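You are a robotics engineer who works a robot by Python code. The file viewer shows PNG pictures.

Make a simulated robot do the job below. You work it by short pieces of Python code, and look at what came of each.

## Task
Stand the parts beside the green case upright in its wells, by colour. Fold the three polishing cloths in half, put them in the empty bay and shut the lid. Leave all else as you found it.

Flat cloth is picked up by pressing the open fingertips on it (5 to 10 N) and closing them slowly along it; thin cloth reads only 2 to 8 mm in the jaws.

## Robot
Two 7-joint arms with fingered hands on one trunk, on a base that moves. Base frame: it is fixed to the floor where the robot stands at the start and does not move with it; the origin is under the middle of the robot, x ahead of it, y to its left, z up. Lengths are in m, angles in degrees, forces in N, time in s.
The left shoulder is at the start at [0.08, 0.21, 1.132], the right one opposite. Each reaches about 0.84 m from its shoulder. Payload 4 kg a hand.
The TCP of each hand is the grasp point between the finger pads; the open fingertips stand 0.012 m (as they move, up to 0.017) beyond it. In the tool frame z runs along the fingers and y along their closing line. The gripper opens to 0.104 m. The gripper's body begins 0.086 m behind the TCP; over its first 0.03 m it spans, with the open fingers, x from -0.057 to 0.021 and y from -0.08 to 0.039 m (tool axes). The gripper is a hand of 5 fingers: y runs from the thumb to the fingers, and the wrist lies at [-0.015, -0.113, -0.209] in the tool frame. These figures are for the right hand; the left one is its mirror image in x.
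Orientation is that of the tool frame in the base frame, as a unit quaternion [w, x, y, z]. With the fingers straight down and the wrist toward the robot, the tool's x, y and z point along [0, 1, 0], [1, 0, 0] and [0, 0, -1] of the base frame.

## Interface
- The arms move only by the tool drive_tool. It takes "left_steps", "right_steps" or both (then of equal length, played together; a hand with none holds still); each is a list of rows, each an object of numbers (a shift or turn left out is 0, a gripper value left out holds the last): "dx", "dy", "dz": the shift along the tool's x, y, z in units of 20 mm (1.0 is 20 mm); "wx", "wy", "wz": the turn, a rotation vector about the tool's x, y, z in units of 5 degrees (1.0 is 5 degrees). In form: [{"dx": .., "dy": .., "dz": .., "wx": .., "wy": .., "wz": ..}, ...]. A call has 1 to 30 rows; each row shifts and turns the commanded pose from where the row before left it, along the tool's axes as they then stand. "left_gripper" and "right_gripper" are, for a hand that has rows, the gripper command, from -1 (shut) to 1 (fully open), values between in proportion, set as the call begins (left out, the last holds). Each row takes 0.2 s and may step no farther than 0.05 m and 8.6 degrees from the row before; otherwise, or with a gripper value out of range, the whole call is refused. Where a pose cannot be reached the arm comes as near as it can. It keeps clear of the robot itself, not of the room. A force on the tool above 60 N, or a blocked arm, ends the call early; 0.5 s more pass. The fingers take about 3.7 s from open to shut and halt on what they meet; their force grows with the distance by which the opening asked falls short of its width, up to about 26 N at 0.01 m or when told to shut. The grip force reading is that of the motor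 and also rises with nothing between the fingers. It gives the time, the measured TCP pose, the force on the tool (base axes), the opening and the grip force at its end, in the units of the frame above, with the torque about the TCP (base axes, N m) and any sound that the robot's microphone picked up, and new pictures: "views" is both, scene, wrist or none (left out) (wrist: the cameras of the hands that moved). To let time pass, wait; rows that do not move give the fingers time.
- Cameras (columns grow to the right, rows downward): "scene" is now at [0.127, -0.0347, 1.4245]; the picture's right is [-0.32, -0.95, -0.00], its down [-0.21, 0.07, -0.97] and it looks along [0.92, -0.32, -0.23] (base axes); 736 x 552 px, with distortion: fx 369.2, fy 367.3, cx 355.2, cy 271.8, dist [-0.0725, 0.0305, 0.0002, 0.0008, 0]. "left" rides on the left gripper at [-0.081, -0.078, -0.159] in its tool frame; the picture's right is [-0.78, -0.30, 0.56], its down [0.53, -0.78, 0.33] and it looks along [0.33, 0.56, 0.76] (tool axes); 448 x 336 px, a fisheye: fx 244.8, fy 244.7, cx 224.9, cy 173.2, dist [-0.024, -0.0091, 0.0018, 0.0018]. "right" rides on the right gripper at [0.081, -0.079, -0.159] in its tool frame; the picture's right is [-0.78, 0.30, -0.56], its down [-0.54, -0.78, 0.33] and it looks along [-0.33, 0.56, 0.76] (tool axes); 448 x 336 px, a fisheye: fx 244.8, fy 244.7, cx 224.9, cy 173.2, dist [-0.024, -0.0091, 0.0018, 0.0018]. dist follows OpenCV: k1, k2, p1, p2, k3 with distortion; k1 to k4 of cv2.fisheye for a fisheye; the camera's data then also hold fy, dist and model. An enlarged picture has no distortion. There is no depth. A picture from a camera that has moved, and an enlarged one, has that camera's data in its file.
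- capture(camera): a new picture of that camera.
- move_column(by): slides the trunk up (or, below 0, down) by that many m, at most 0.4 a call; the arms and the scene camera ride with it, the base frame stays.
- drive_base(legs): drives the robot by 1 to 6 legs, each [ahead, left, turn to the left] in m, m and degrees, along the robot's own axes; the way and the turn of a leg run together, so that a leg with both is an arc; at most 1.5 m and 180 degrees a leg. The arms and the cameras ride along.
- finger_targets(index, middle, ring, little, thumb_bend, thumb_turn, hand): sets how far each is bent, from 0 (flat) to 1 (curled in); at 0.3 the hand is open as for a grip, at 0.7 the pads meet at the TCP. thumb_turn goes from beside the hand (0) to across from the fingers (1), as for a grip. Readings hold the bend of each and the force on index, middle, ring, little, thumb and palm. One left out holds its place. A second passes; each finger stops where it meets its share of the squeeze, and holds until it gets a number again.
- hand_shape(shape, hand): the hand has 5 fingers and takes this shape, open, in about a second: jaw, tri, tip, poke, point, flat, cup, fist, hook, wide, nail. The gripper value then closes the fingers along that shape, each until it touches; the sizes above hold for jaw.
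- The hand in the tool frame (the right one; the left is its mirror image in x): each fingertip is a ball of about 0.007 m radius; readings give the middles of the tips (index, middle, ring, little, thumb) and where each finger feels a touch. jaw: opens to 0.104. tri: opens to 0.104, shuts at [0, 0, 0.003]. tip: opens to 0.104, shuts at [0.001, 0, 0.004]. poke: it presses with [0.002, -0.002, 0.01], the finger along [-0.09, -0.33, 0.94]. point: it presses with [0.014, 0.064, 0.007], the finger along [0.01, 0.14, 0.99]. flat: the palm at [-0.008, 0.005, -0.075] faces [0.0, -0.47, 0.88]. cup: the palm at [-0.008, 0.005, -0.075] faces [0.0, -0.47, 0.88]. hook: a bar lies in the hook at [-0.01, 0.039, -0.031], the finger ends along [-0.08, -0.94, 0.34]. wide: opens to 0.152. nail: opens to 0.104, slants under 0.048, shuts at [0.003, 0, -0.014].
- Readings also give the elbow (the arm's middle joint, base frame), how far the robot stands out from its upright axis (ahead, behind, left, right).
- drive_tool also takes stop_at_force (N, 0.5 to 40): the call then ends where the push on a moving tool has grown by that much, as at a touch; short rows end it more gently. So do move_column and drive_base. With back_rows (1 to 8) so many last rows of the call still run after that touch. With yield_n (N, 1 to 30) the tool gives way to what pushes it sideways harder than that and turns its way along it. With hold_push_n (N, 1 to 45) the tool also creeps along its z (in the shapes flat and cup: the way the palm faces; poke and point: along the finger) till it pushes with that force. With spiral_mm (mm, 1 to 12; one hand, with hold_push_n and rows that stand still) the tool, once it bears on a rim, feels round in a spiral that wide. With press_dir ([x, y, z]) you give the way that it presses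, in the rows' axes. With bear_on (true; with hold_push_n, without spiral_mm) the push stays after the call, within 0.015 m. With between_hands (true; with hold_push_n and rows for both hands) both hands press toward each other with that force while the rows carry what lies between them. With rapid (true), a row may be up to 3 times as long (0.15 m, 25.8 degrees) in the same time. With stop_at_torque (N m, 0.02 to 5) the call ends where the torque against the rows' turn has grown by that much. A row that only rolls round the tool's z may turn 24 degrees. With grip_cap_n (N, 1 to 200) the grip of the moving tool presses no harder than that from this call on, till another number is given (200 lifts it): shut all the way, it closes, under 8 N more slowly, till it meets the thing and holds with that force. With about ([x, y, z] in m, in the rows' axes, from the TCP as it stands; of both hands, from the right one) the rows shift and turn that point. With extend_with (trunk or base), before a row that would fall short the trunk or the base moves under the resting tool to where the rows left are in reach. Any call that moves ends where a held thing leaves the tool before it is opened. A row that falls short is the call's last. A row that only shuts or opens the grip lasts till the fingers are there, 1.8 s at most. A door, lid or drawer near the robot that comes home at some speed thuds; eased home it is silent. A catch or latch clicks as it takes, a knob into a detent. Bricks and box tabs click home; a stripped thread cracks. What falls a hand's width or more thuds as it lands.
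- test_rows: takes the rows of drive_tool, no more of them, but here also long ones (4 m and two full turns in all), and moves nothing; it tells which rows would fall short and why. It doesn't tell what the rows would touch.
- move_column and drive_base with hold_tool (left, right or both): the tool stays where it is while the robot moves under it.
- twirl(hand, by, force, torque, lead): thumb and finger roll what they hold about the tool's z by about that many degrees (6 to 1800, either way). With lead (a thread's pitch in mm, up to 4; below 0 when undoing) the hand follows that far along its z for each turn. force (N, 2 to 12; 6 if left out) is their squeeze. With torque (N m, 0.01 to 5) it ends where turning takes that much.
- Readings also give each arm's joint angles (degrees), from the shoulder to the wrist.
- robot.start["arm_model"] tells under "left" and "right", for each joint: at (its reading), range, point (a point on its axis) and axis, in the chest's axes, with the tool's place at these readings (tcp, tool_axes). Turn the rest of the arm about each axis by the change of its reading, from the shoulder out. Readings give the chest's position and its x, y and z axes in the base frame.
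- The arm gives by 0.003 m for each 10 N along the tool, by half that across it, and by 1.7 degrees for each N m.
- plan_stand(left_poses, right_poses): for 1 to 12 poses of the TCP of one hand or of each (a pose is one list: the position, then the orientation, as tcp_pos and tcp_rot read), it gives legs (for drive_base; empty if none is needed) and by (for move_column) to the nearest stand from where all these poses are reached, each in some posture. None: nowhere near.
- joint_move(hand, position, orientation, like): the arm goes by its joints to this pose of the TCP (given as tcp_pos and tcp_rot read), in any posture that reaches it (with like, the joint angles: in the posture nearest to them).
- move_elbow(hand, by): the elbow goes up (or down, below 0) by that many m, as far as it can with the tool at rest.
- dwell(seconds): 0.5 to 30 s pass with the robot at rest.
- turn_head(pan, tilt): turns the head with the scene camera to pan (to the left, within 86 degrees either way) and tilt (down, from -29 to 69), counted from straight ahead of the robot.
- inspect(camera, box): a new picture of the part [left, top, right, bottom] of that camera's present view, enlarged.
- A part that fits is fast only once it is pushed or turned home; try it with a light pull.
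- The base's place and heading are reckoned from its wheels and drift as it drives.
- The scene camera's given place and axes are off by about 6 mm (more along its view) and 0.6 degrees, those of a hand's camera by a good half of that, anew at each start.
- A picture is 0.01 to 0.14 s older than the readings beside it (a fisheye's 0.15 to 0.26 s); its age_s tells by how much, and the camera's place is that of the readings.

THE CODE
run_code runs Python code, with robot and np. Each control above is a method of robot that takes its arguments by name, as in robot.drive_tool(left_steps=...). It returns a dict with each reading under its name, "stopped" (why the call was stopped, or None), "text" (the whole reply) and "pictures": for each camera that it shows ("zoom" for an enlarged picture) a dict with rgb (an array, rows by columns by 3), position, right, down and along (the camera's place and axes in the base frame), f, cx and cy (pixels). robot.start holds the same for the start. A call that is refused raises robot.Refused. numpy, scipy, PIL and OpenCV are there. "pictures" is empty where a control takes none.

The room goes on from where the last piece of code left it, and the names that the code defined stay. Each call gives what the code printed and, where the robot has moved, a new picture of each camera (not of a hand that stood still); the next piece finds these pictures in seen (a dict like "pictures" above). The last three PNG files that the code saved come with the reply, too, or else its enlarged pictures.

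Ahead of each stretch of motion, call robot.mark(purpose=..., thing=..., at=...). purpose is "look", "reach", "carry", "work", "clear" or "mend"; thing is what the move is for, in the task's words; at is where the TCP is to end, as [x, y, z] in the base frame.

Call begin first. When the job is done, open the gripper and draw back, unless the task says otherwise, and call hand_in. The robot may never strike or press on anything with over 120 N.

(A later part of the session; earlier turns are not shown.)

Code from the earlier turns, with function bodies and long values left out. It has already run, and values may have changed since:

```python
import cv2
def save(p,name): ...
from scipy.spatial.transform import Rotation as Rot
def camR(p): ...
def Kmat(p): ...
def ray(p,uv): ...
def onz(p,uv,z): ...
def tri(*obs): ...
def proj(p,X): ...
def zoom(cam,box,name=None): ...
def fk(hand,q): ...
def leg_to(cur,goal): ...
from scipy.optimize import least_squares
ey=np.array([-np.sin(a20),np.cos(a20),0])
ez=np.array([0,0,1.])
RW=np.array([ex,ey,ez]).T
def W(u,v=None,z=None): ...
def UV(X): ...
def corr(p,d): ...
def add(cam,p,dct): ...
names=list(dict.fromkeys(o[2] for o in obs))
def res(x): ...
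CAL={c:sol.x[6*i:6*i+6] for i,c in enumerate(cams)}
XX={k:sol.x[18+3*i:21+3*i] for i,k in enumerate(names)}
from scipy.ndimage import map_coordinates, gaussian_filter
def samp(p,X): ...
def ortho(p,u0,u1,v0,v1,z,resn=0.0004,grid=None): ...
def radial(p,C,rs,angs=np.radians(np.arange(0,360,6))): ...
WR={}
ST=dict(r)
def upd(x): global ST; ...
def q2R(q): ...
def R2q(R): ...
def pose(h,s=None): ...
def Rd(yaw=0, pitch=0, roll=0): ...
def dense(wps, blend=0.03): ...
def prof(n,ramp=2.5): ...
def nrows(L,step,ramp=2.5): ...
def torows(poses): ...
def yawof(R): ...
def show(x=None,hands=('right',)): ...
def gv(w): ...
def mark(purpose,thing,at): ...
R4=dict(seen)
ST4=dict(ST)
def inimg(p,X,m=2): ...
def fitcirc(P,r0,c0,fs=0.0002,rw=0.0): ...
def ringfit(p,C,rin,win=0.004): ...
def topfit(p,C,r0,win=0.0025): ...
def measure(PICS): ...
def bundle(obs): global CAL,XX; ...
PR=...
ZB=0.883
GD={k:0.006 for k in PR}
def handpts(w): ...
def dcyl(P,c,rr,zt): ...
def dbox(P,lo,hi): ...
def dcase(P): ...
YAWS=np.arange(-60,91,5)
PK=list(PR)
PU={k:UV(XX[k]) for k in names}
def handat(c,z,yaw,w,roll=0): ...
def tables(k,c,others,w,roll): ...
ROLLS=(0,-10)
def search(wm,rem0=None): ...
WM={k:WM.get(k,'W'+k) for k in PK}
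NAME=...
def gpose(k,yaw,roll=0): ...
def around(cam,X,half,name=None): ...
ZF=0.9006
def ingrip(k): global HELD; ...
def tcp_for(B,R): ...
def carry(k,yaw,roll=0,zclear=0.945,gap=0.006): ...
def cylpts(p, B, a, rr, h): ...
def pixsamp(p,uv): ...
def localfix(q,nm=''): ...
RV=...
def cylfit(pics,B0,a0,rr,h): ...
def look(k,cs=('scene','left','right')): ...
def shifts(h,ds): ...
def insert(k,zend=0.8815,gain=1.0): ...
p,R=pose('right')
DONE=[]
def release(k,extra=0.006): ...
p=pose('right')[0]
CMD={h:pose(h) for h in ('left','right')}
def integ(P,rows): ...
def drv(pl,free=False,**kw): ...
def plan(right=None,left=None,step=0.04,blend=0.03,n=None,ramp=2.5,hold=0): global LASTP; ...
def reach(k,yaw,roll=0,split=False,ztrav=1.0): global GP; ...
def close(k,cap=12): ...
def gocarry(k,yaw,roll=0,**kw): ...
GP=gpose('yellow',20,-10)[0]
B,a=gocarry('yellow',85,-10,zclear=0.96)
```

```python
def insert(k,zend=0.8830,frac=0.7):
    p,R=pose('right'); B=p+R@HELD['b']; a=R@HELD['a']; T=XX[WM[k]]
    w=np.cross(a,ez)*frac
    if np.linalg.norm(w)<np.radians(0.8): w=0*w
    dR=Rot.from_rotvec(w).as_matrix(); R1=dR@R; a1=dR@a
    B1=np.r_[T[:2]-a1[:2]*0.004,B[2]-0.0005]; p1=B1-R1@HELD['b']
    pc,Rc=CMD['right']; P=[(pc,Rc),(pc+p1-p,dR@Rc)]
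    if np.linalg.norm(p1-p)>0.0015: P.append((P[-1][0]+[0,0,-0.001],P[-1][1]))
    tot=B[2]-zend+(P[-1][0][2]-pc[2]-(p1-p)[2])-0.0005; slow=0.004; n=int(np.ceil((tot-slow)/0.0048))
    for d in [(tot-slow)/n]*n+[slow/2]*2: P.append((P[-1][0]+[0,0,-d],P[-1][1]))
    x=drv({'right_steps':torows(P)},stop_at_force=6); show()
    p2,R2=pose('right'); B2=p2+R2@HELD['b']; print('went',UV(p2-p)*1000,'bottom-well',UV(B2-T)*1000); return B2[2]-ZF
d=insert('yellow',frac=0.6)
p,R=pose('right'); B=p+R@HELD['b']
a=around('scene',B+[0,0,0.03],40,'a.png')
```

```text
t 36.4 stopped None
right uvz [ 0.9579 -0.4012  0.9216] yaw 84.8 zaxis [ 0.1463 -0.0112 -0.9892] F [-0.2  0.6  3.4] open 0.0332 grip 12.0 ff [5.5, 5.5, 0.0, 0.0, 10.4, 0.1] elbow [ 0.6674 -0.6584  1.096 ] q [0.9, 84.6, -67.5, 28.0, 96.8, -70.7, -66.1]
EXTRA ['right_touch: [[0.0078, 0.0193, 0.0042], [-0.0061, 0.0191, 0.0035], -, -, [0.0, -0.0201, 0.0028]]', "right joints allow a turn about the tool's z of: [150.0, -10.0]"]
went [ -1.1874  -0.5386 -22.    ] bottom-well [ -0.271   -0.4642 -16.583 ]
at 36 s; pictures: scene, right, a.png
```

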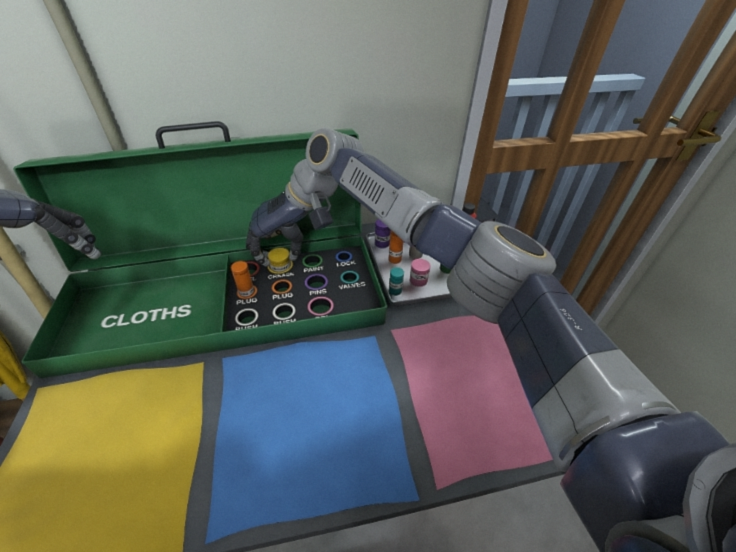

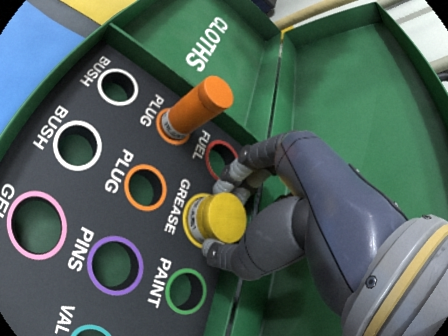

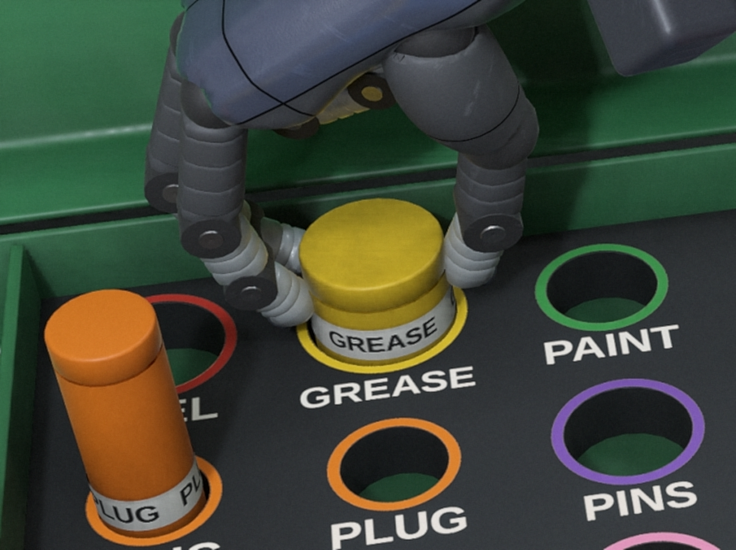

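```python
GR=dict(PR); GR.update(red=.0115,green=.0095,blue=.0075); GD.update(red=0.003,green=0.003,blue=0.003)
def search(wm,rem0):
    WM={k:wm.get(k,'W'+k) for k in PK}
    TP={(k,ro):tables(k,PU[k],[(o,PU[o]) for o in PK],2*GR[k]+0.013,ro) for k in PK for ro in ROLLS}
    TW={(k,ro):tables(k,PU[WM[k]],[(o,PU[WM[o]]) for o in PK],2*GR[k]+0.006,ro) for k in PK for ro in ROLLS}
    def opt(T,idx):
        cl=T[0] if not idx else np.minimum(T[0],T[1][:,idx].min(1))
        cost=np.maximum(0.012-cl,0)**2*1e5+((YAWS-20)/70.)**2; i=cost.argmin(); return cost[i],YAWS[i],cl[i]
    m0=sum(1<<i for i in range(11) if PK[i] not in rem0); dp={m0:(0,[])}
    for m in range(2**11-1):
        if m not in dp: continue
        c0,seq=dp[m]; done=[i for i in range(11) if m>>i&1]; rem=[i for i in range(11) if not m>>i&1]
        for i in rem:
          for ro in ROLLS:
            a=opt(TP[PK[i],ro],rem); b=opt(TW[PK[i],ro],done); cc=c0+a[0]+b[0]+1.5*(ro!=0); m2=m|1<<i
            if m2 not in dp or cc<dp[m2][0]: dp[m2]=(cc,seq+[(PK[i],WM[PK[i]],ro,int(a[1]),float(round(a[2]*1000,1)),int(b[1]),float(round(b[2]*1000,1)))])
    return dp[2**11-1]
for w in (('WwA','WwB'),('WwB','WwA')):
    c,seq=search(dict(or1='WorB',or2='WorA',w1=w[0],w2=w[1]),[k for k in PK if k not in('or2','yellow')]); print(c); [print('  ',s) for s in seq]
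T=tables('w1',PU['WwA'],[('or2',PU['WorA'])],0.035,0); print([(int(y),round(a*1000,1),round(b[0]*1000,1)) for y,a,b in zip(YAWS,*T)])
a=around('scene',XX['red']-[0,0,0.03],35,'a.png')
```

```text
5.966530831933024
   ('red', 'Wred', 0, 20, 51.7, 20, 13.8)
   ('w2', 'WwB', 0, 20, 15.9, 50, 12.2)
   ('or1', 'WorB', 0, 10, 10.7, 20, 18.3)
   ('purple', 'Wpurple', 0, 20, 16.0, 20, 26.7)
   ('teal', 'Wteal', 0, 15, 12.6, 20, 20.8)
   ('blue', 'Wblue', 0, 20, 16.8, -5, 11.4)
   ('green', 'Wgreen', 0, 20, 32.6, 10, 11.6)
   ('w1', 'WwA', 0, 20, 27.4, -35, 5.4)
   ('pink', 'Wpink', 0, 20, 57.8, 50, 10.6)
5.966198394920131
   ('teal', 'Wteal', 0, 15, 12.6, 20, 20.8)
   ('blue', 'Wblue', 0, 20, 16.8, -5, 11.4)
   ('red', 'Wred', 0, 20, 51.7, 20, 13.8)
   ('w2', 'WwA', 0, 20, 16.5, -35, 5.4)
   ('w1', 'WwB', 0, 20, 11.8, 50, 12.2)
   ('or1', 'WorB', 0, 10, 10.7, 20, 18.3)
   ('purple', 'Wpurple', 0, 20, 16.0, 20, 26.7)
   ('green', 'Wgreen', 0, 20, 44.2, 10, 11.6)
   ('pink', 'Wpink', 0, 20, 57.8, 50, 10.6)
[(-60, np.float64(-2.6), np.float64(21.9)), (-55, np.float64(-1.3), np.float64(18.8)), (-50, np.float64(0.2), np.float64(15.5)), (-45, np.float64(1.9), np.float64(12.1)), (-40, np.float64(3.5), np.float64(8.8)), (-35, np.float64(5.4), np.float64(5.8)), (-30, np.float64(5.1), np.float64(3.1)), (-25, np.float64(3.9), np.float64(0.9)), (-20, np.float64(3.0), np.float64(-0.8)), (-15, np.float64(2.2), np.float64(-1.6)), (-10, np.float64(1.7), np.float64(-1.6)), (-5, np.float64(1.4), np.float64(-0.7)), (0, np.float64(1.3), np.float64(1.0)), (5, np.float64(1.4), np.float64(-0.6)), (10, np.float64(1.7), np.float64(-1.5)), (15, np.float64(2.2), np.float64(-1.7)), (20, np.float64(3.0), np.float64(-0.9)), (25, np.float64(2.2), np.float64(0.6)), (30, np.float64(0.3), np.float64(2.8)), (35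, np.float64(-1.4), np.float64(3.7)), (40, np.float64(-2.8), np.float64(-0.3)), (45, np.float64(-3.8), np.float64(-4.1)), (50, np.float64(-4.5), np.float64(-7.3)), (55, np.float64(-4.8), np.float64(-9.6)), (60, np.float64(-5.2), np.float64(-9.6)), (65, np.float64(-5.6), np.float64(-9.3)), (70, np.float64(-5.8), np.float64(-6.8)), (75, np.float64(-5.7), np.float64(-5.2)), (80, np.float64(-5.5), np.float64(-3.8)), (85, np.float64(-5.0), np.float64(-2.5)), (90, np.float64(-4.8), np.float64(-2.3))]
at 36 s; pictures: a.png
```

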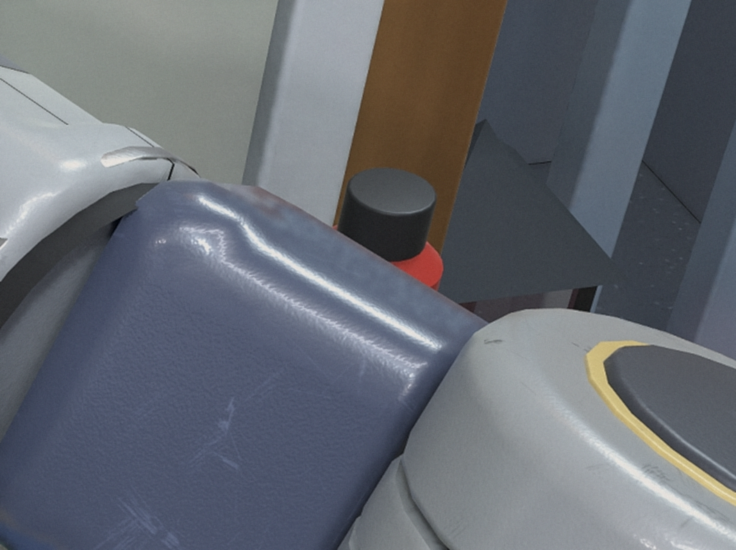

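```python
GD.update(red=0.004,green=0.0035,blue=0.003)
BODY=np.array([[x,y,z,0.014] for x in(-.044,-.02,.007) for y,z in((.025,-.085),(.015,-.105),(-.03,-.1),(-.06,-.12))]+[[.081,-.079,-.159,0.028]])
def pathclear(ps,w0,w1,held=None,skip=()):
    worst=(1,'',0); n=len(ps)
    for i in range(n-1):
        for t in (0.33,0.67,1.0):
            p=UV(ps[i][0]*(1-t)+ps[i+1][0]*t); R=RW.T@ps[i][1]@Rot.from_rotvec(t*Rot.from_matrix(ps[i][1].T@ps[i+1][1]).as_rotvec()).as_matrix()
            w=w0+np.clip(w1-w0,-0.028*0.2*(i+t+1),0.028*0.2*(i+t+1)); H=np.vstack([handpts(w),BODY]); P=H[:,:3]@R.T+p; rad=H[:,3]
            if held:
                B=p+R@HELD['b']; ang=np.radians(np.arange(0,360,30)); ring=np.c_[np.cos(ang),np.sin(ang),0*ang]*PR[held]
                P=np.vstack([P,B+ring,B+ring+[0,0,0.02]]); rad=np.r_[rad,np.zeros(24)]
            c=[((dcase(P)-rad).min(),'case')]+[((dcyl(P,PU[WM[o]] if o in DONE else PU[o],PR[o],PU[o][2])-rad).min(),o) for o in PK if o!=held and o not in skip]
            m=min(c)
            if m[0]<worst[0]: worst=(round(float(m[0]),4),m[1],i)
    return worst
def via(pa,Ra,pb,Rb,umax=0.925):
    # keep in front of the lid's side wall when crossing it
    a,b=UV(pa),UV(pb); t=(-0.57-a[1])/(b[1]-a[1]); m=a+t*(b-a)
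    if not 0<t<1 or m[0]<=umax: return []
    m[0]=umax; return [(W(m),Ra@Rot.from_rotvec(t*Rot.from_matrix(Ra.T@Rb).as_rotvec()).as_matrix())]
def release(k,extra=0.006):
    mark('clear',NAME[k],pose('right')[0])
    x=drv({'right_steps':[{'dx':0.0}]},right_gripper=gv(2*GR[k]+extra)); DONE.append(k); print('released',ST['right_opening'],ST['right_finger forces'])
def reach(k,yaw,roll=0,ztrav=0.995,minc=0.003,umax=0.925,dry=False):
    global GP
    p,R=gpose(k,yaw,roll); GP=p; p0,R0=CMD['right']; up=p0.copy(); up[2]=max(ztrav,p0[2]+0.035); ov=p.copy(); ov[2]=max(ztrav,p[2]+0.035)
    w1=2*GR[k]+0.013
    pl=plan(right=[(up,R0)]+via(up,R0,ov,R,umax)+[(ov,R),(p,R)],step=0.04,blend=0.025); t=robot.test_rows(**pl)['text'].split('\n')[0]
    c=pathclear(LASTP['right'],ST['right_opening'],w1,skip=(k,DONE[-1])); print(len(pl['right_steps']),t,'clear',c)
    if dry: return
    assert t.startswith('every') and c[0]>minc
    mark('reach',NAME[k],p)
    x=drv(pl,free=True,right_gripper=gv(w1)); show(); e=UV(pose('right')[0]-p)*1000; print('err',e); assert not x['stopped']; return e
def gocarry(k,yaw,roll=0,zclear=0.955,gap=0.006,minc=0.003,umax=0.925,dry=False):
    p0,R0=CMD['right']; R=Rd(yaw,0,roll); B0=p0+R0@HELD['b']; T=XX[WM[k]].copy()
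    up=B0.copy(); up[2]=zclear; ov=T.copy(); ov[2]=zclear; T[2]=ZF+gap; up=tcp_for(up,R0); ov=tcp_for(ov,R)
    pl=plan(right=[(up,R0)]+via(up,R0,ov,R,umax)+[(ov,R),(tcp_for(T,R),R)],step=0.04,blend=0.025)
    t=robot.test_rows(**pl)['text'].split('\n')[0]; w=ST['right_opening']+0.003; c=pathclear(LASTP['right'],w,w,held=k); print(len(pl['right_steps']),t,'clear',c)
    if dry: return
    assert t.startswith('every') and c[0]>minc
    mark('carry',NAME[k],tcp_for(np.r_[T[:2],ZB],R))
    drv(pl,free=True); show(); assert not ST['stopped']; return look(k)
release('yellow')
e=reach('red',20)
p=pose('right')[0]
a=around('scene',p,46,'a.png'); b=around('right',p-[0,0,0.01],55,'b.png')
```

```text
released 0.0459 [0.1, 0.0, 0.0, 0.1, 0.1, 0.0]
16 every row is in reach clear (0.0086, 'case', 0)
right meas-cmd mm [-0.9 -2.   0.4] deg [ 0.16 -0.16 -0.  ]
t 41.4 stopped None
right uvz [ 0.9944 -0.7998  0.9589] yaw 20.0 zaxis [-0.0017 -0.0036 -1.    ] F [0.3 1.1 0.6] open 0.0353 grip 0.1 ff [0.1, 0.0, 0.0, 0.0, 0.0, 0.0] elbow [ 0.5954 -0.8347  1.115 ] q [38.0, 87.9, -68.8, 32.7, 87.9, -66.5, -29.2]
EXTRA ["right joints allow a turn about the tool's z of: [100.0, -20.0]"]
err [-0.8734 -1.9669  0.3826]
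at 41 s; pictures: scene, right, a.png, b.png
```

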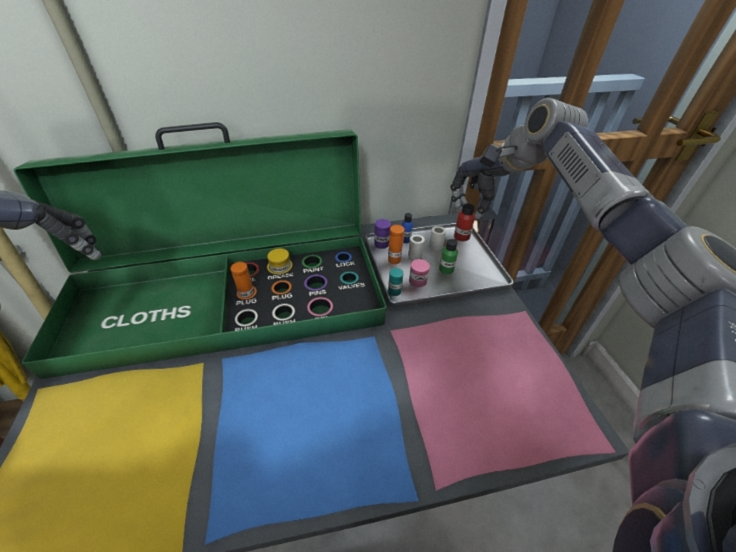

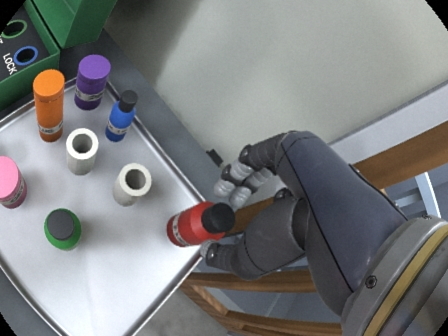

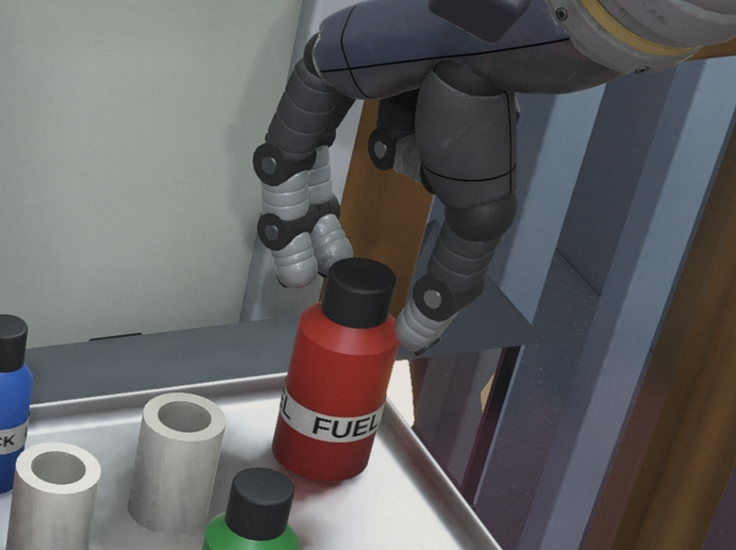

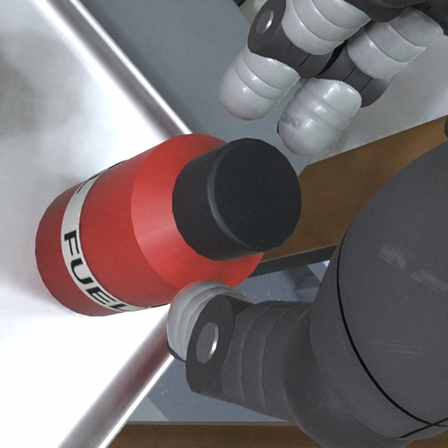

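```python
close('red')
B,a=gocarry('red',20,zclear=0.976)
```

```text
t 43.1 stopped None
right uvz [ 0.996  -0.7957  0.9585] yaw 20.0 zaxis [-0.0017 -0.0036 -1.    ] F [-0.2 -0.2  0.7] open 0.018 grip 9.5 ff [4.0, 5.0, 0.1, 0.0, 8.6, 0.0] elbow [ 0.596  -0.8334  1.115 ] q [37.6, 87.8, -68.8, 32.8, 87.6, -66.3, -28.7]
EXTRA ['right_touch: [[0.007, 0.0123, 0.0039], [-0.0068, 0.0108, 0.0037], -, -, [0.001, -0.0099, 0.0027]]', "right joints allow a turn about the tool's z of: [100.0, -20.0]"]
[[0.0093, 0.0163, 0.0038], [-0.0075, 0.0151, 0.0022], [-0.025, -0.0068, -0.06], [-0.0358, -0.0072, -0.0663], [0.0, -0.0146, 0.0027]]
19 every row is in reach clear (0.0094, 'case', 18)
right meas-cmd mm [ 1.   1.2 -0.8] deg [-0.08 -0.08 -0.  ]
t 47.8 stopped None
right uvz [ 0.9592 -0.3349  0.9813] yaw 20.0 zaxis [ 0.0018 -0.0008 -1.    ] F [-0.4  1.3 -0.6] open 0.0161 grip 11.8 ff [5.5, 6.0, 0.0, 0.0, 11.6, 0.1] elbow [ 0.6687 -0.6239  1.155 ] q [-6.0, 94.9, -84.8, 41.5, 70.9, -64.4, 31.0]
EXTRA ['right_touch: [[0.0072, 0.012, 0.0041], [-0.0071, 0.0109, 0.0034], -, -, [0.001, -0.0104, 0.0035]]', "right joints allow a turn about the tool's z of: [50.0, -50.0]"]
scene rings 3 offset mm [ 0.2133 -0.2021] spread [0.0458 0.0408]
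left rings 3 offset mm [0.2911 0.3711] spread [0.1038 0.0277]
right rings 2 offset mm [ 1.1867 -1.8997] spread [0.1009 0.1254]
inliers 105 of 153 r 18.2
moved from guess [ 0.2794  4.6087 -0.6202] bottom-well mm [1.4094 5.6989 4.5637] tilt deg [ 3.5614 -1.6649]
at 48 s; pictures: scene, right, fit.png
```

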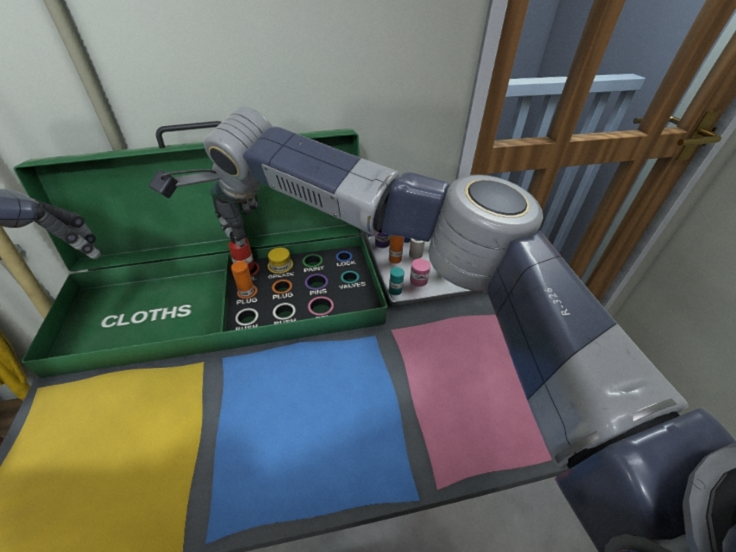

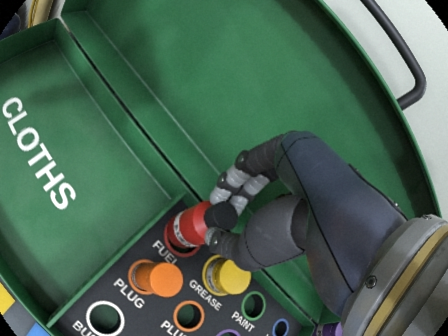

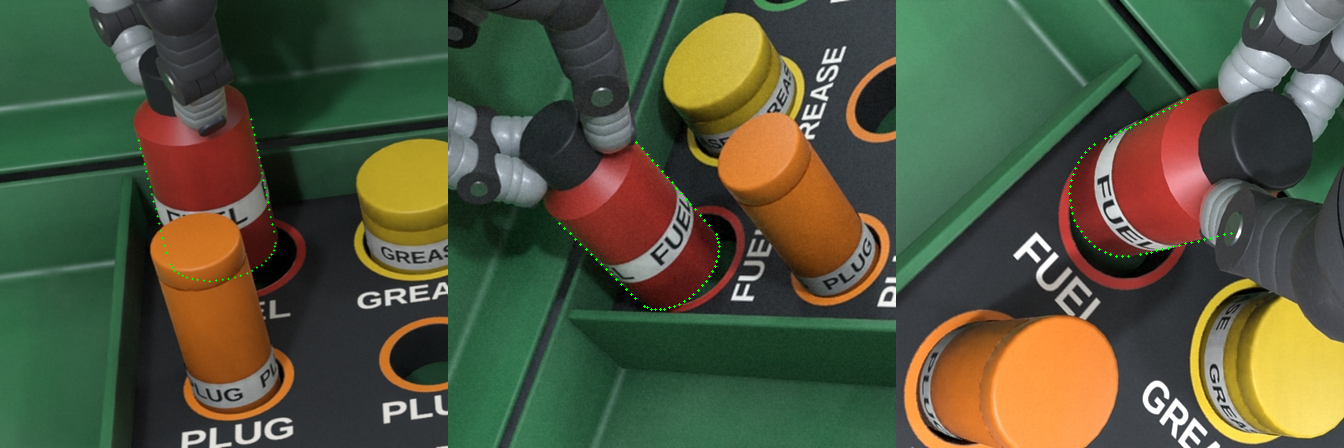

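```python
x=robot.capture(camera='right'); print(list(x.keys())); print(x['text'])
B,a=look('red'); B,a=look('red')
```

```text
['stopped', 'text', 'taken', 'pictures']
taken
scene rings 3 offset mm [ 0.1581 -0.1612] spread [0.0398 0.0335]
left rings 3 offset mm [0.1712 0.4458] spread [0.0969 0.0244]
right rings 1 offset mm [ 1.2322 -1.7079] spread [0. 0.]
inliers 106 of 153 r 18.2
moved from guess [-0.0287 -0.0417 -0.0359] bottom-well mm [1.3807 5.6572 4.5279] tilt deg [ 3.7419 -1.5839]
scene rings 3 offset mm [ 0.1594 -0.1604] spread [0.0406 0.0335]
left rings 3 offset mm [0.1695 0.4503] spread [0.0945 0.0221]
right rings 1 offset mm [ 1.2213 -1.7114] spread [0. 0.]
inliers 109 of 154 r 18.2
moved from guess [-0.0094 -0.0431  0.0038] bottom-well mm [1.3713 5.6141 4.5316] tilt deg [ 3.7542 -1.5238]
at 48 s; pictures: fit.png
```

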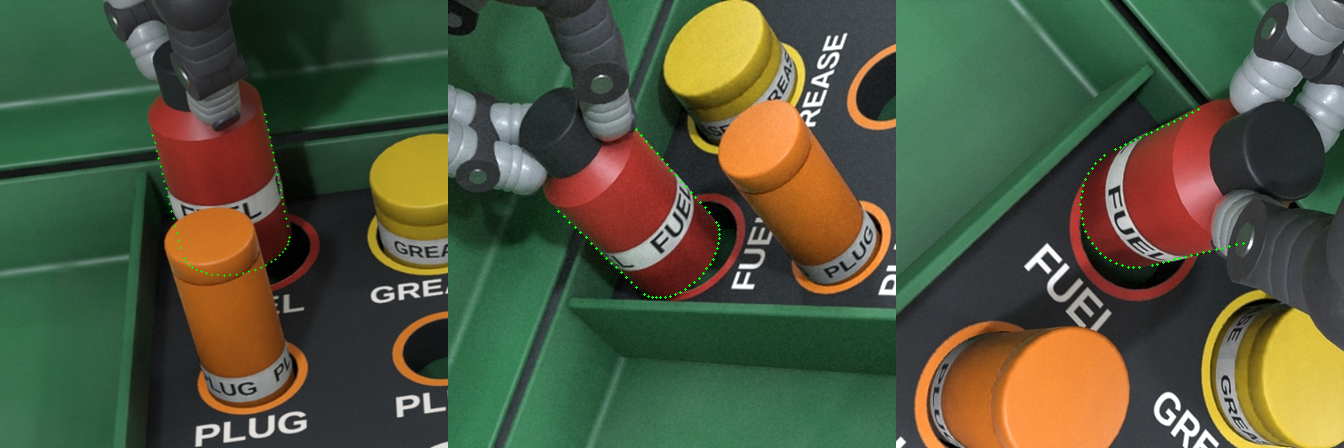

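```python
def cylfit(pics,B0,a0,rr,h,G=None):
    def unpack(x): a=a0+np.r_[x[3:5],0]; return B0+x[:3],a/np.linalg.norm(a),rr+x[5]
    x=np.zeros(6)
    for win in (0.005,0.0035,0.0025,0.0015,0.001):
        B,a,r_=unpack(x); E=[]
        for p in pics:
            P,N=cylpts(p,B,a,r_,h); u=proj(p,P); sc=p['f']/((B-p['position'])@np.array(p['along']))
            t=np.vstack([np.gradient(u[:16],axis=0),np.gradient(u[16:32],axis=0),np.gradient(u[32:],axis=0)]); n=np.c_[t[:,1],-t[:,0]]; n/=np.linalg.norm(n,axis=1)[:,None]
            n*=np.sign(((proj(p,N)-u)*n).sum(1))[:,None]
            ss=np.arange(-win*sc-2,win*sc+2,0.25); pr=gaussian_filter(pixsamp(p,u[:,None]+n[:,None]*ss[None,:,None]),(0,3,0),mode='nearest')
            g=np.linalg.norm(np.gradient(pr,axis=1),axis=-1)*np.exp(-0.5*(ss/(win*sc))**2); i=g.argmax(1)
            ok=(g.max(1)>1.5)&inimg(p,P)&(i>3)&(i<len(ss)-4)
            # drop samples hidden by parts standing in front
            o=np.array(p['position'])
            for m in DONE:
                for tt in np.linspace(0.003,0.12,30):
                    Q=P+(o-P)/np.linalg.norm(o-P,axis=1)[:,None]*tt; ok&=dcyl(Q,XX[WM[m]],PR[m],XX[m][2])>0.002
            E.append((u+n*ss[i][:,None],n,ok,sc))
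        def pri(x):
            B,a,r_=unpack(x); out=[x[:2]/0.004,[x[2]/0.0015],x[3:5]/0.05,[x[5]/0.0002]]
            g=G-B; out.append((g-a*(g@a))[:2]/0.0005); return np.concatenate(out)
        def f(x):
            B,a,r_=unpack(x); out=[]
            for p,(e,n,ok,sc) in zip(pics,E): out.append((((proj(p,cylpts(p,B,a,r_,h)[0])-e)*n).sum(1)/sc/0.0003)[ok])
            e=np.concatenate(out); c=win/0.001; return np.r_[pri(x),np.sign(e)*c*np.sqrt(np.log1p((e/c)**2))]
        s=least_squares(f,x,x_scale=[1e-3]*3+[0.02]*2+[1e-4]); x=s.x
    B,a,r_=unpack(x); ims=[]
    for p,(e,n,ok,sc) in zip(pics,E):
        im=np.ascontiguousarray(p['rgb']).copy()
        for u,o_ in zip(proj(p,cylpts(p,B,a,r_,h)[0]),ok):
            if o_: cv2.circle(im,(int(round(u[0])),int(round(u[1]))),1,(0,255,0) ,-1)
        if im.shape[1]>550: im=cv2.resize(im[:,93:643],(448,448))
        ims.append(im)
    save(np.hstack(ims),'fit.png'); print('inliers',(np.abs(s.fun[8:])<0.85).sum(),'of',len(s.fun)-8,'r %.1f'%(r_*1000),'grip resid mm',s.fun[6:8]*0.5)
    return B,a
def gripcentre():
    t=np.array(ST['right_fingertips'])[[0,1,4]]; f=(t[0]+t[1])/2
    return np.array([0.0012,(f[1]+t[2][1])/2+0.0003,0.0035])
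def look(k,cs=('scene','left','right')):
    global LP
    p,R=pose('right'); B=p+R@HELD['b']; a=R@HELD['a']; c=B+[0,0,0.008]
    raw=[around(cam,c,{'scene':40,'left':38,'right':58}[cam]) for cam in cs]; pics=[localfix(q,cam) for q,cam in zip(raw,cs)]; LP=pics
    off=np.array(pics[-1]['position'])-np.array(raw[-1]['position'])
    h=min(XX[k][2]-ZB-(0.026 if GR[k]!=PR[k] else 0.012),0.05)
    B2,a2=cylfit(pics,B,a,RV[k],h,p+off+R@gripcentre()); HELD['b']=R.T@(B2-p); HELD['a']=R.T@a2
    print('moved from guess',UV(B2-B)*1000,'bottom-well mm',UV(B2-XX[WM[k]])*1000,'tilt deg',np.degrees(UV(a2)[:2])); return B2,a2
p,R=pose('right'); HELD['a']=R.T@(ez-0.03*ey)
B,a=look('red')
```

```text
scene rings 3 offset mm [ 0.1573 -0.161 ] spread [0.0387 0.0336]
left rings 3 offset mm [0.1657 0.4519] spread [0.1054 0.0251]
right rings 1 offset mm [ 1.2247 -1.7035] spread [0. 0.]
inliers 79 of 137 r 18.3 grip resid mm [-1.6365  0.567 ]
moved from guess [ 1.6521 -0.9157 -3.2289] bottom-well mm [3.0234 4.6984 1.3027] tilt deg [-0.8987  0.9161]
at 48 s; pictures: fit.png
```

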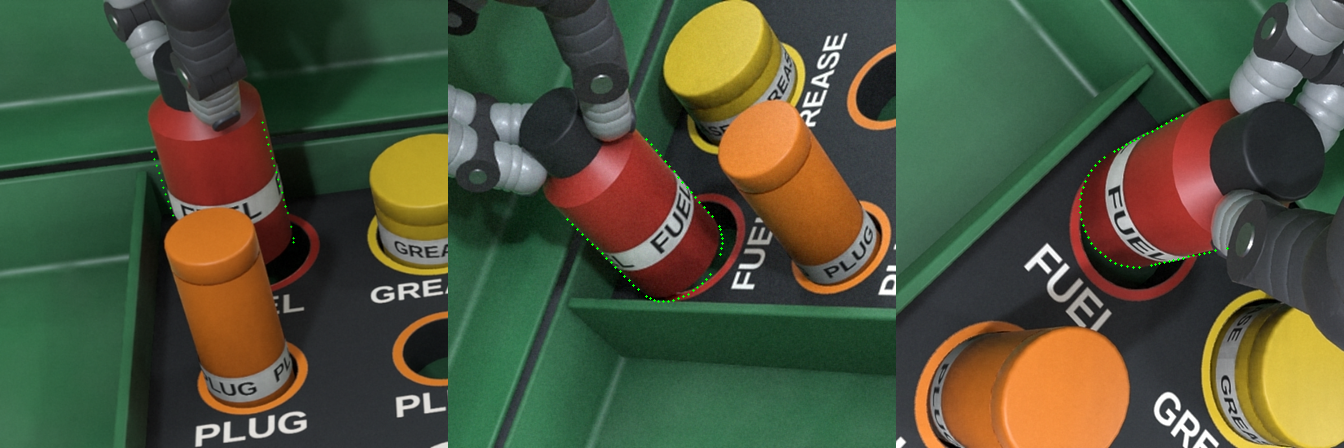

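```python
rbig=corr(zoom('right',[130,190,310,336]),CAL['right'])
for w in names:
    if w[0]=='W' and inimg(rbig,[XX[w]],m=-10)[0]:
        C,rr,n=ringfit(rbig,XX[w],WR[w],win=0.004)
        if C is not None: print(w,UV(C-XX[w])*1000,rr-WR[w],n)
save(LP[0],'a.png'); save(cv2.resize(LP[1]['rgb'],(896,896),interpolation=cv2.INTER_CUBIC),'b.png'); save(cv2.resize(LP[2]['rgb'],(896,896),interpolation=cv2.INTER_CUBIC),'c.png')
print(ST['right_fingertips'])
```

```text
Wred [ 1.3062 -1.5694  0.    ] 0.0019689859691066937 34
Wyellow [ 1.1377 -2.0038  0.    ] 0.0018759503967223645 37
Wgreen [ 1.2945 -2.3208  0.    ] 0.0017571956108782191 72
Wblue [ 1.3539 -2.7492  0.    ] 0.0017887623248159096 72
WorA [ 1.1696 -1.6926  0.    ] 0.0019558184186641483 41
WorB [ 1.0083 -1.9334  0.    ] 0.0018015609319230654 72
Wpurple [ 1.0041 -2.2586  0.    ] 0.0017737711967048507 49
[[0.0093, 0.0163, 0.0038], [-0.0079, 0.0149, 0.0047], [-0.025, -0.0042, -0.0648], [-0.0373, -0.0059, -0.0701], [0.0012, -0.0159, 0.0034]]
at 48 s; pictures: a.png, b.png, c.png
```

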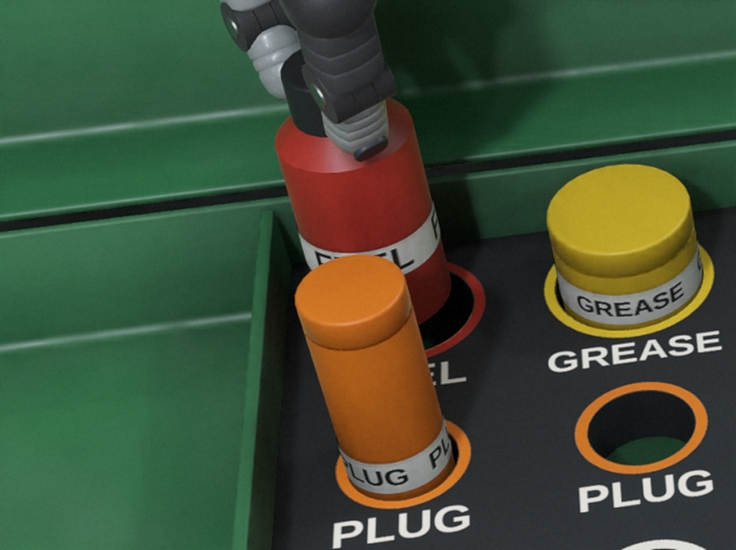

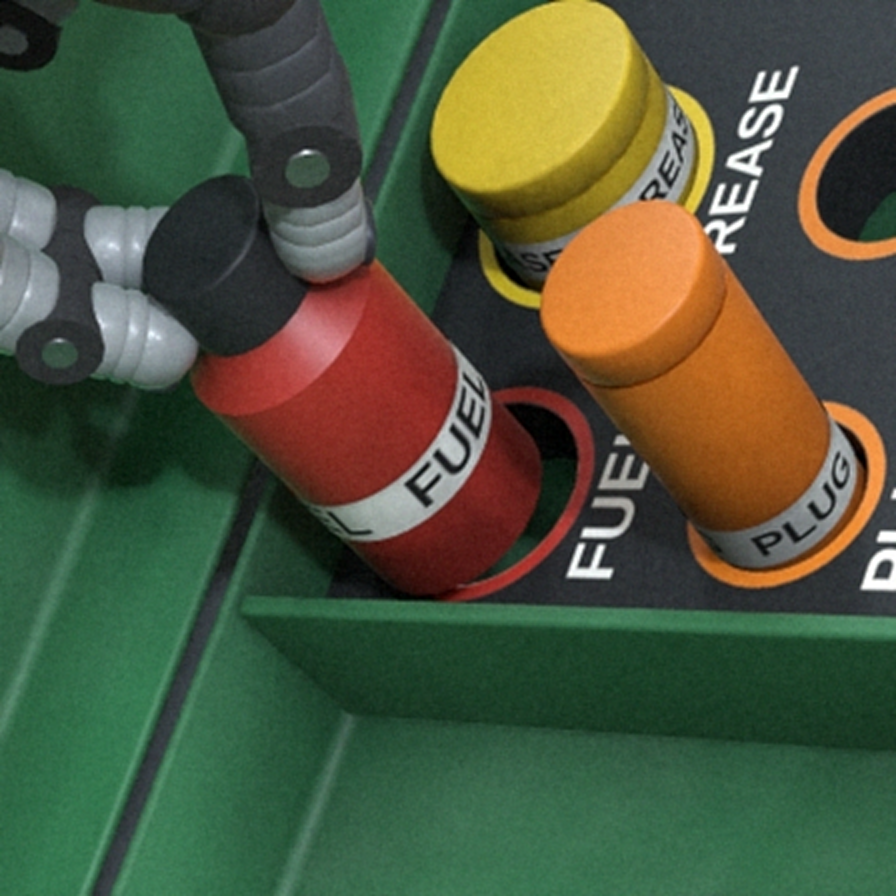

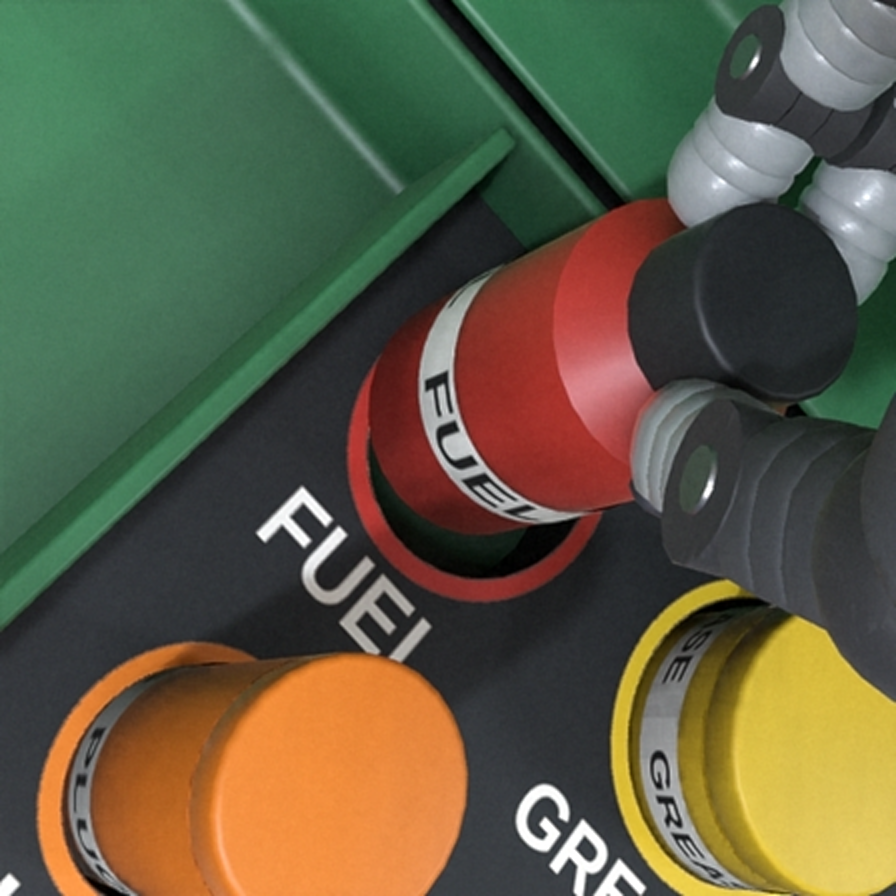

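```python
print('told cam in tool frame',(np.array(robot.capture(camera='right')['pictures']['right']['position'])-p)@R, (np.array(R4['right']['position'])-pose('right',ST4)[0])@pose('right',ST4)[1])
def posefix(qs,nm='',sp=0.0015,sr=0.25):
    ob=[]
    for q in qs:
        for w in names:
            if w[0]=='W' and inimg(q,[XX[w]],m=-10)[0]:
                C,rr,n=ringfit(q,XX[w],WR[w],win=0.004)
                if C is not None and n>=30 and abs(rr-WR[w]-0.0018)<0.0004: ob.append((q,w,proj(q,C)[0],(n/72.)**2))
    def f(d): return np.concatenate([d[:3]/sp,d[3:]/np.radians(sr)]+[(onz(corr(q,d),uv,XX[w][2])-XX[w])[:2]*wt/0.00008 for q,w,uv,wt in ob])
    s=least_squares(f,np.zeros(6),x_scale=1e-3,loss='soft_l1',f_scale=2); d=s.x
    print(nm,'rings',len(ob),'shift mm',(UV(camR(qs[0])@d[:3])*1000).round(1),'rot deg',np.degrees(UV(camR(qs[0])@d[3:])).round(2),'cost %.1f'%s.cost); return d
raw=[around(cam,B+[0,0,0.012],{'scene':40,'left':38,'right':58}[cam]) for cam in ('scene','left','right')]
ds=[posefix([raw[0],corr(zoom('scene',[222,240,382,335]),CAL['scene'])],'scene',0.0005,0.05),posefix([raw[1],corr(zoom('left',[235,30,335,130]),CAL['left'])],'left',0.001,0.1),posefix([raw[2],rbig],'right')]
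pics=[corr(q,d) for q,d in zip(raw,ds)]
import inspect as _i
def cylfit(pics,B0,a0,rr,h,G=None,sg=0.001):
    def unpack(x): a=a0+np.r_[x[3:5],0]; return B0+x[:3],a/np.linalg.norm(a),rr+x[5]
    x=np.zeros(6)
    for win in (0.005,0.0035,0.0025,0.0025,0.0015,0.001):
        B,a,r_=unpack(x); E=[]
        for p in pics:
            P,N=cylpts(p,B,a,r_,h); u=proj(p,P); sc=p['f']/((B-p['position'])@np.array(p['along']))
            t=np.vstack([np.gradient(u[:16],axis=0),np.gradient(u[16:32],axis=0),np.gradient(u[32:],axis=0)]); n=np.c_[t[:,1],-t[:,0]]; n/=np.linalg.norm(n,axis=1)[:,None]
            n*=np.sign(((proj(p,N)-u)*n).sum(1))[:,None]
            ss=np.arange(-win*sc-2,win*sc+2,0.25); pr=gaussian_filter(np.sqrt(pixsamp(p,u[:,None]+n[:,None]*ss[None,:,None])+10)*20,(0,3,0),mode='nearest')
            g=np.linalg.norm(np.gradient(pr,axis=1),axis=-1)*np.exp(-0.5*(ss/(win*sc))**2); i=g.argmax(1)
            ok=(g.max(1)>1.5)&inimg(p,P)&(i>3)&(i<len(ss)-4); o=np.array(p['position'])
            for m in DONE:
                for tt in np.linspace(0.003,0.12,30):
                    Q=P+(o-P)/np.linalg.norm(o-P,axis=1)[:,None]*tt; ok&=dcyl(Q,XX[WM[m]],PR[m],XX[m][2])>0.002
            E.append((u+n*ss[i][:,None],n,ok,sc))
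        def pri(x):
            B,a,r_=unpack(x); out=[x[:2]/0.004,[x[2]/0.0015],x[3:5]/0.05,[x[5]/0.0002]]
            g=G-B; out.append((g-a*(g@a))[:2]/sg); return np.concatenate(out)
        def f(x):
            B,a,r_=unpack(x); out=[]
            for p,(e,n,ok,sc) in zip(pics,E): out.append((((proj(p,cylpts(p,B,a,r_,h)[0])-e)*n).sum(1)/sc/0.0003)[ok])
            e=np.concatenate(out); c=win/0.001; return np.r_[pri(x),np.sign(e)*c*np.sqrt(np.log1p((e/c)**2))]
        s=least_squares(f,x,x_scale=[1e-3]*3+[0.02]*2+[1e-4]); x=s.x
    B,a,r_=unpack(x); ims=[]
    for p,(e,n,ok,sc) in zip(pics,E):
        im=np.ascontiguousarray(p['rgb']).copy()
        for u,o_ in zip(proj(p,cylpts(p,B,a,r_,h)[0]),ok):
            if o_: cv2.circle(im,(int(round(u[0])),int(round(u[1]))),1,(0,255,0) ,-1)
        if im.shape[1]>550: im=cv2.resize(im[:,93:643],(448,448))
        ims.append(im)
    save(np.hstack(ims),'fit.png'); print('inliers',(np.abs(s.fun[8:])<0.85).sum(),'of',len(s.fun)-8,'r %.1f'%(r_*1000),'grip resid mm',UV(np.r_[s.fun[6:8],0]*sg*1000)[:2])
    return B,a
B0=XX['Wred']+W(0.001,0.006,0.006)
for sub in (pics[:2],pics[1:],pics[::2],pics):
    B,a=cylfit(sub,B0,ez,0.018,0.045,p+R@gripcentre(),sg=0.02); print('  bottom-well',UV(B-XX['Wred'])*1000,'tilt',np.degrees(UV(a)[:2]))
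```

```text
told cam in tool frame [ 0.0808 -0.0779 -0.1579] [ 0.0808 -0.0776 -0.1581]
scene rings 13 shift mm [ 0.1  0.  -0.1] rot deg [0.01 0.01 0.01] cost 0.9
left rings 13 shift mm [ 0.4 -0.4  0.2] rot deg [ 0.01  0.06 -0.04] cost 3.2
right rings 8 shift mm [-0.7  1.  -0.5] rot deg [0.13 0.06 0.02] cost 0.9
inliers 70 of 91 r 18.3 grip resid mm [-4.0224  0.2185]
  bottom-well [2.5878 4.9537 3.4202] tilt [ 2.1464 -0.7699]
inliers 89 of 112 r 18.2 grip resid mm [-2.1228 -1.2176]
  bottom-well [1.8236 5.3862 4.0935] tilt [1.2739 0.0106]
inliers 63 of 90 r 18.3 grip resid mm [-6.1554  0.2849]
  bottom-well [1.5186 5.2307 4.158 ] tilt [ 4.6938 -1.0498]
inliers 107 of 144 r 18.3 grip resid mm [-4.7692  0.4351]
  bottom-well [1.8943 5.3082 3.7151] tilt [ 3.2818 -1.2198]
at 48 s; pictures: fit.png
```

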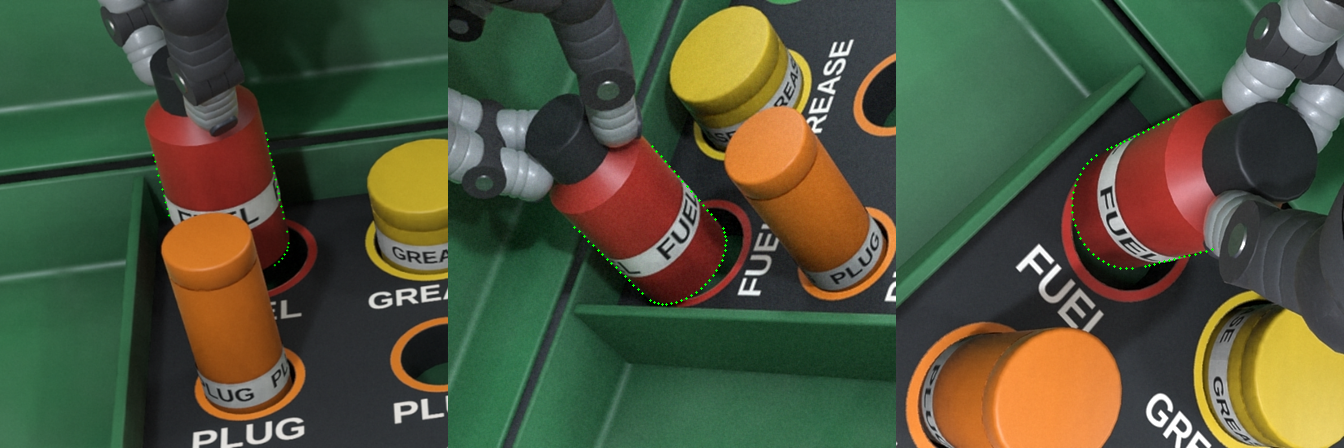

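```python
def cylpts(p,B,a,rr,h,tp=0):
    o=np.array(p['position']); d=o-B; hz=d@a; d=d-a*hz; D=np.linalg.norm(d); d/=D; s=np.cross(a,d); al=np.arccos((rr+tp*hz)/D); P=[];N=[]
    for sg in (1,-1):
        n=np.cos(al)*d+sg*np.sin(al)*s
        for t in np.linspace(0.003,h,16): P.append(B+a*t+(rr+tp*t)*n); N.append(P[-1]+0.001*n)
    for t in np.linspace(-al*0.9,al*0.9,25):
        n=np.cos(t)*d+np.sin(t)*s; P.append(B+rr*n); N.append(B+(rr+0.001)*n)
    return np.array(P),np.array(N)
def cylfit(pics,B0,a0,rr,h,G=None,sg=0.001,stp=0.02):
    def unpack(x): a=a0+np.r_[x[3:5],0]; return B0+x[:3],a/np.linalg.norm(a),rr+x[5],h,x[6]
    x=np.zeros(7)
    for win in (0.005,0.0035,0.0025,0.0025,0.0015,0.001):
        U=unpack(x); B=U[0]; E=[]
        for p in pics:
            P,N=cylpts(p,*U); u=proj(p,P); sc=p['f']/((B-p['position'])@np.array(p['along']))
            t=np.vstack([np.gradient(u[:16],axis=0),np.gradient(u[16:32],axis=0),np.gradient(u[32:],axis=0)]); n=np.c_[t[:,1],-t[:,0]]; n/=np.linalg.norm(n,axis=1)[:,None]
            n*=np.sign(((proj(p,N)-u)*n).sum(1))[:,None]
            ss=np.arange(-win*sc-2,win*sc+2,0.25); pr=gaussian_filter(np.sqrt(pixsamp(p,u[:,None]+n[:,None]*ss[None,:,None])+10)*20,(0,3,0),mode='nearest')
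            g=np.linalg.norm(np.gradient(pr,axis=1),axis=-1)*np.exp(-0.5*(ss/(win*sc))**2); i=g.argmax(1)
            ok=(g.max(1)>1.5)&inimg(p,P)&(i>3)&(i<len(ss)-4); o=np.array(p['position'])
            for tt in np.linspace(0.003,0.12,30):
                Q=P+(o-P)/np.linalg.norm(o-P,axis=1)[:,None]*tt; ok&=dcase(UV(Q))>0.001
                for m in DONE: ok&=dcyl(Q,XX[WM[m]],PR[m],XX[m][2])>0.002
            E.append((u+n*ss[i][:,None],n,ok,sc))
        def pri(x):
            B,a=unpack(x)[:2]; out=[x[:2]/0.004,[x[2]/0.0015],x[3:5]/0.05,[x[5]/0.0003,x[6]/stp]]
            g=G-B; out.append((g-a*(g@a))[:2]/sg); return np.concatenate(out)
        def f(x):
            U=unpack(x); out=[]
            for p,(e,n,ok,sc) in zip(pics,E): out.append((((proj(p,cylpts(p,*U)[0])-e)*n).sum(1)/sc/0.0003)[ok])
            e=np.concatenate(out); c=win/0.001; return np.r_[pri(x),np.sign(e)*c*np.sqrt(np.log1p((e/c)**2))]
        s=least_squares(f,x,x_scale=[1e-3]*3+[0.02]*2+[1e-4,0.01]); x=s.x
    U=unpack(x); ims=[]
    for p,(e,n,ok,sc) in zip(pics,E):
        im=np.ascontiguousarray(p['rgb']).copy()
        for u,o_ in zip(proj(p,cylpts(p,*U)[0]),ok):
            if o_: cv2.circle(im,(int(round(u[0])),int(round(u[1]))),1,(0,255,0) ,-1)
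        if im.shape[1]>550: im=cv2.resize(im[:,93:643],(448,448))
        ims.append(im)
    save(np.hstack(ims),'fit.png'); print('inliers',(np.abs(s.fun[9:])<0.85).sum(),'of',len(s.fun)-9,'r %.1f taper %.3f'%(U[2]*1000,U[4]),'grip resid mm',UV(np.r_[s.fun[7:9],0]*sg*1000)[:2])
    return U[0],U[1]
for sub in (pics[:2],pics[1:],pics[::2],pics):
    B,a=cylfit(sub,B0,ez,0.018,0.045,p+R@gripcentre(),sg=0.02); print('  bottom-well',UV(B-XX['Wred'])*1000,'tilt',np.degrees(UV(a)[:2]))
```

```text
inliers 69 of 81 r 18.3 taper -0.002 grip resid mm [-4.0208  0.1844]
  bottom-well [2.5408 4.9443 3.593 ] tilt [ 2.1869 -0.7379]
inliers 86 of 102 r 18.2 taper 0.001 grip resid mm [-2.3285 -1.0367]
  bottom-well [1.6305 5.4624 4.5086] tilt [ 1.5957 -0.1921]
inliers 60 of 90 r 18.4 taper -0.003 grip resid mm [-6.2757  0.23  ]
  bottom-well [1.5933 5.191  4.3422] tilt [ 4.7425 -0.978 ]
inliers 110 of 138 r 18.3 taper 0.002 grip resid mm [-4.8099  0.4566]
  bottom-well [1.8574 5.3024 3.7499] tilt [ 3.3443 -1.2327]
at 48 s; pictures: fit.png
```

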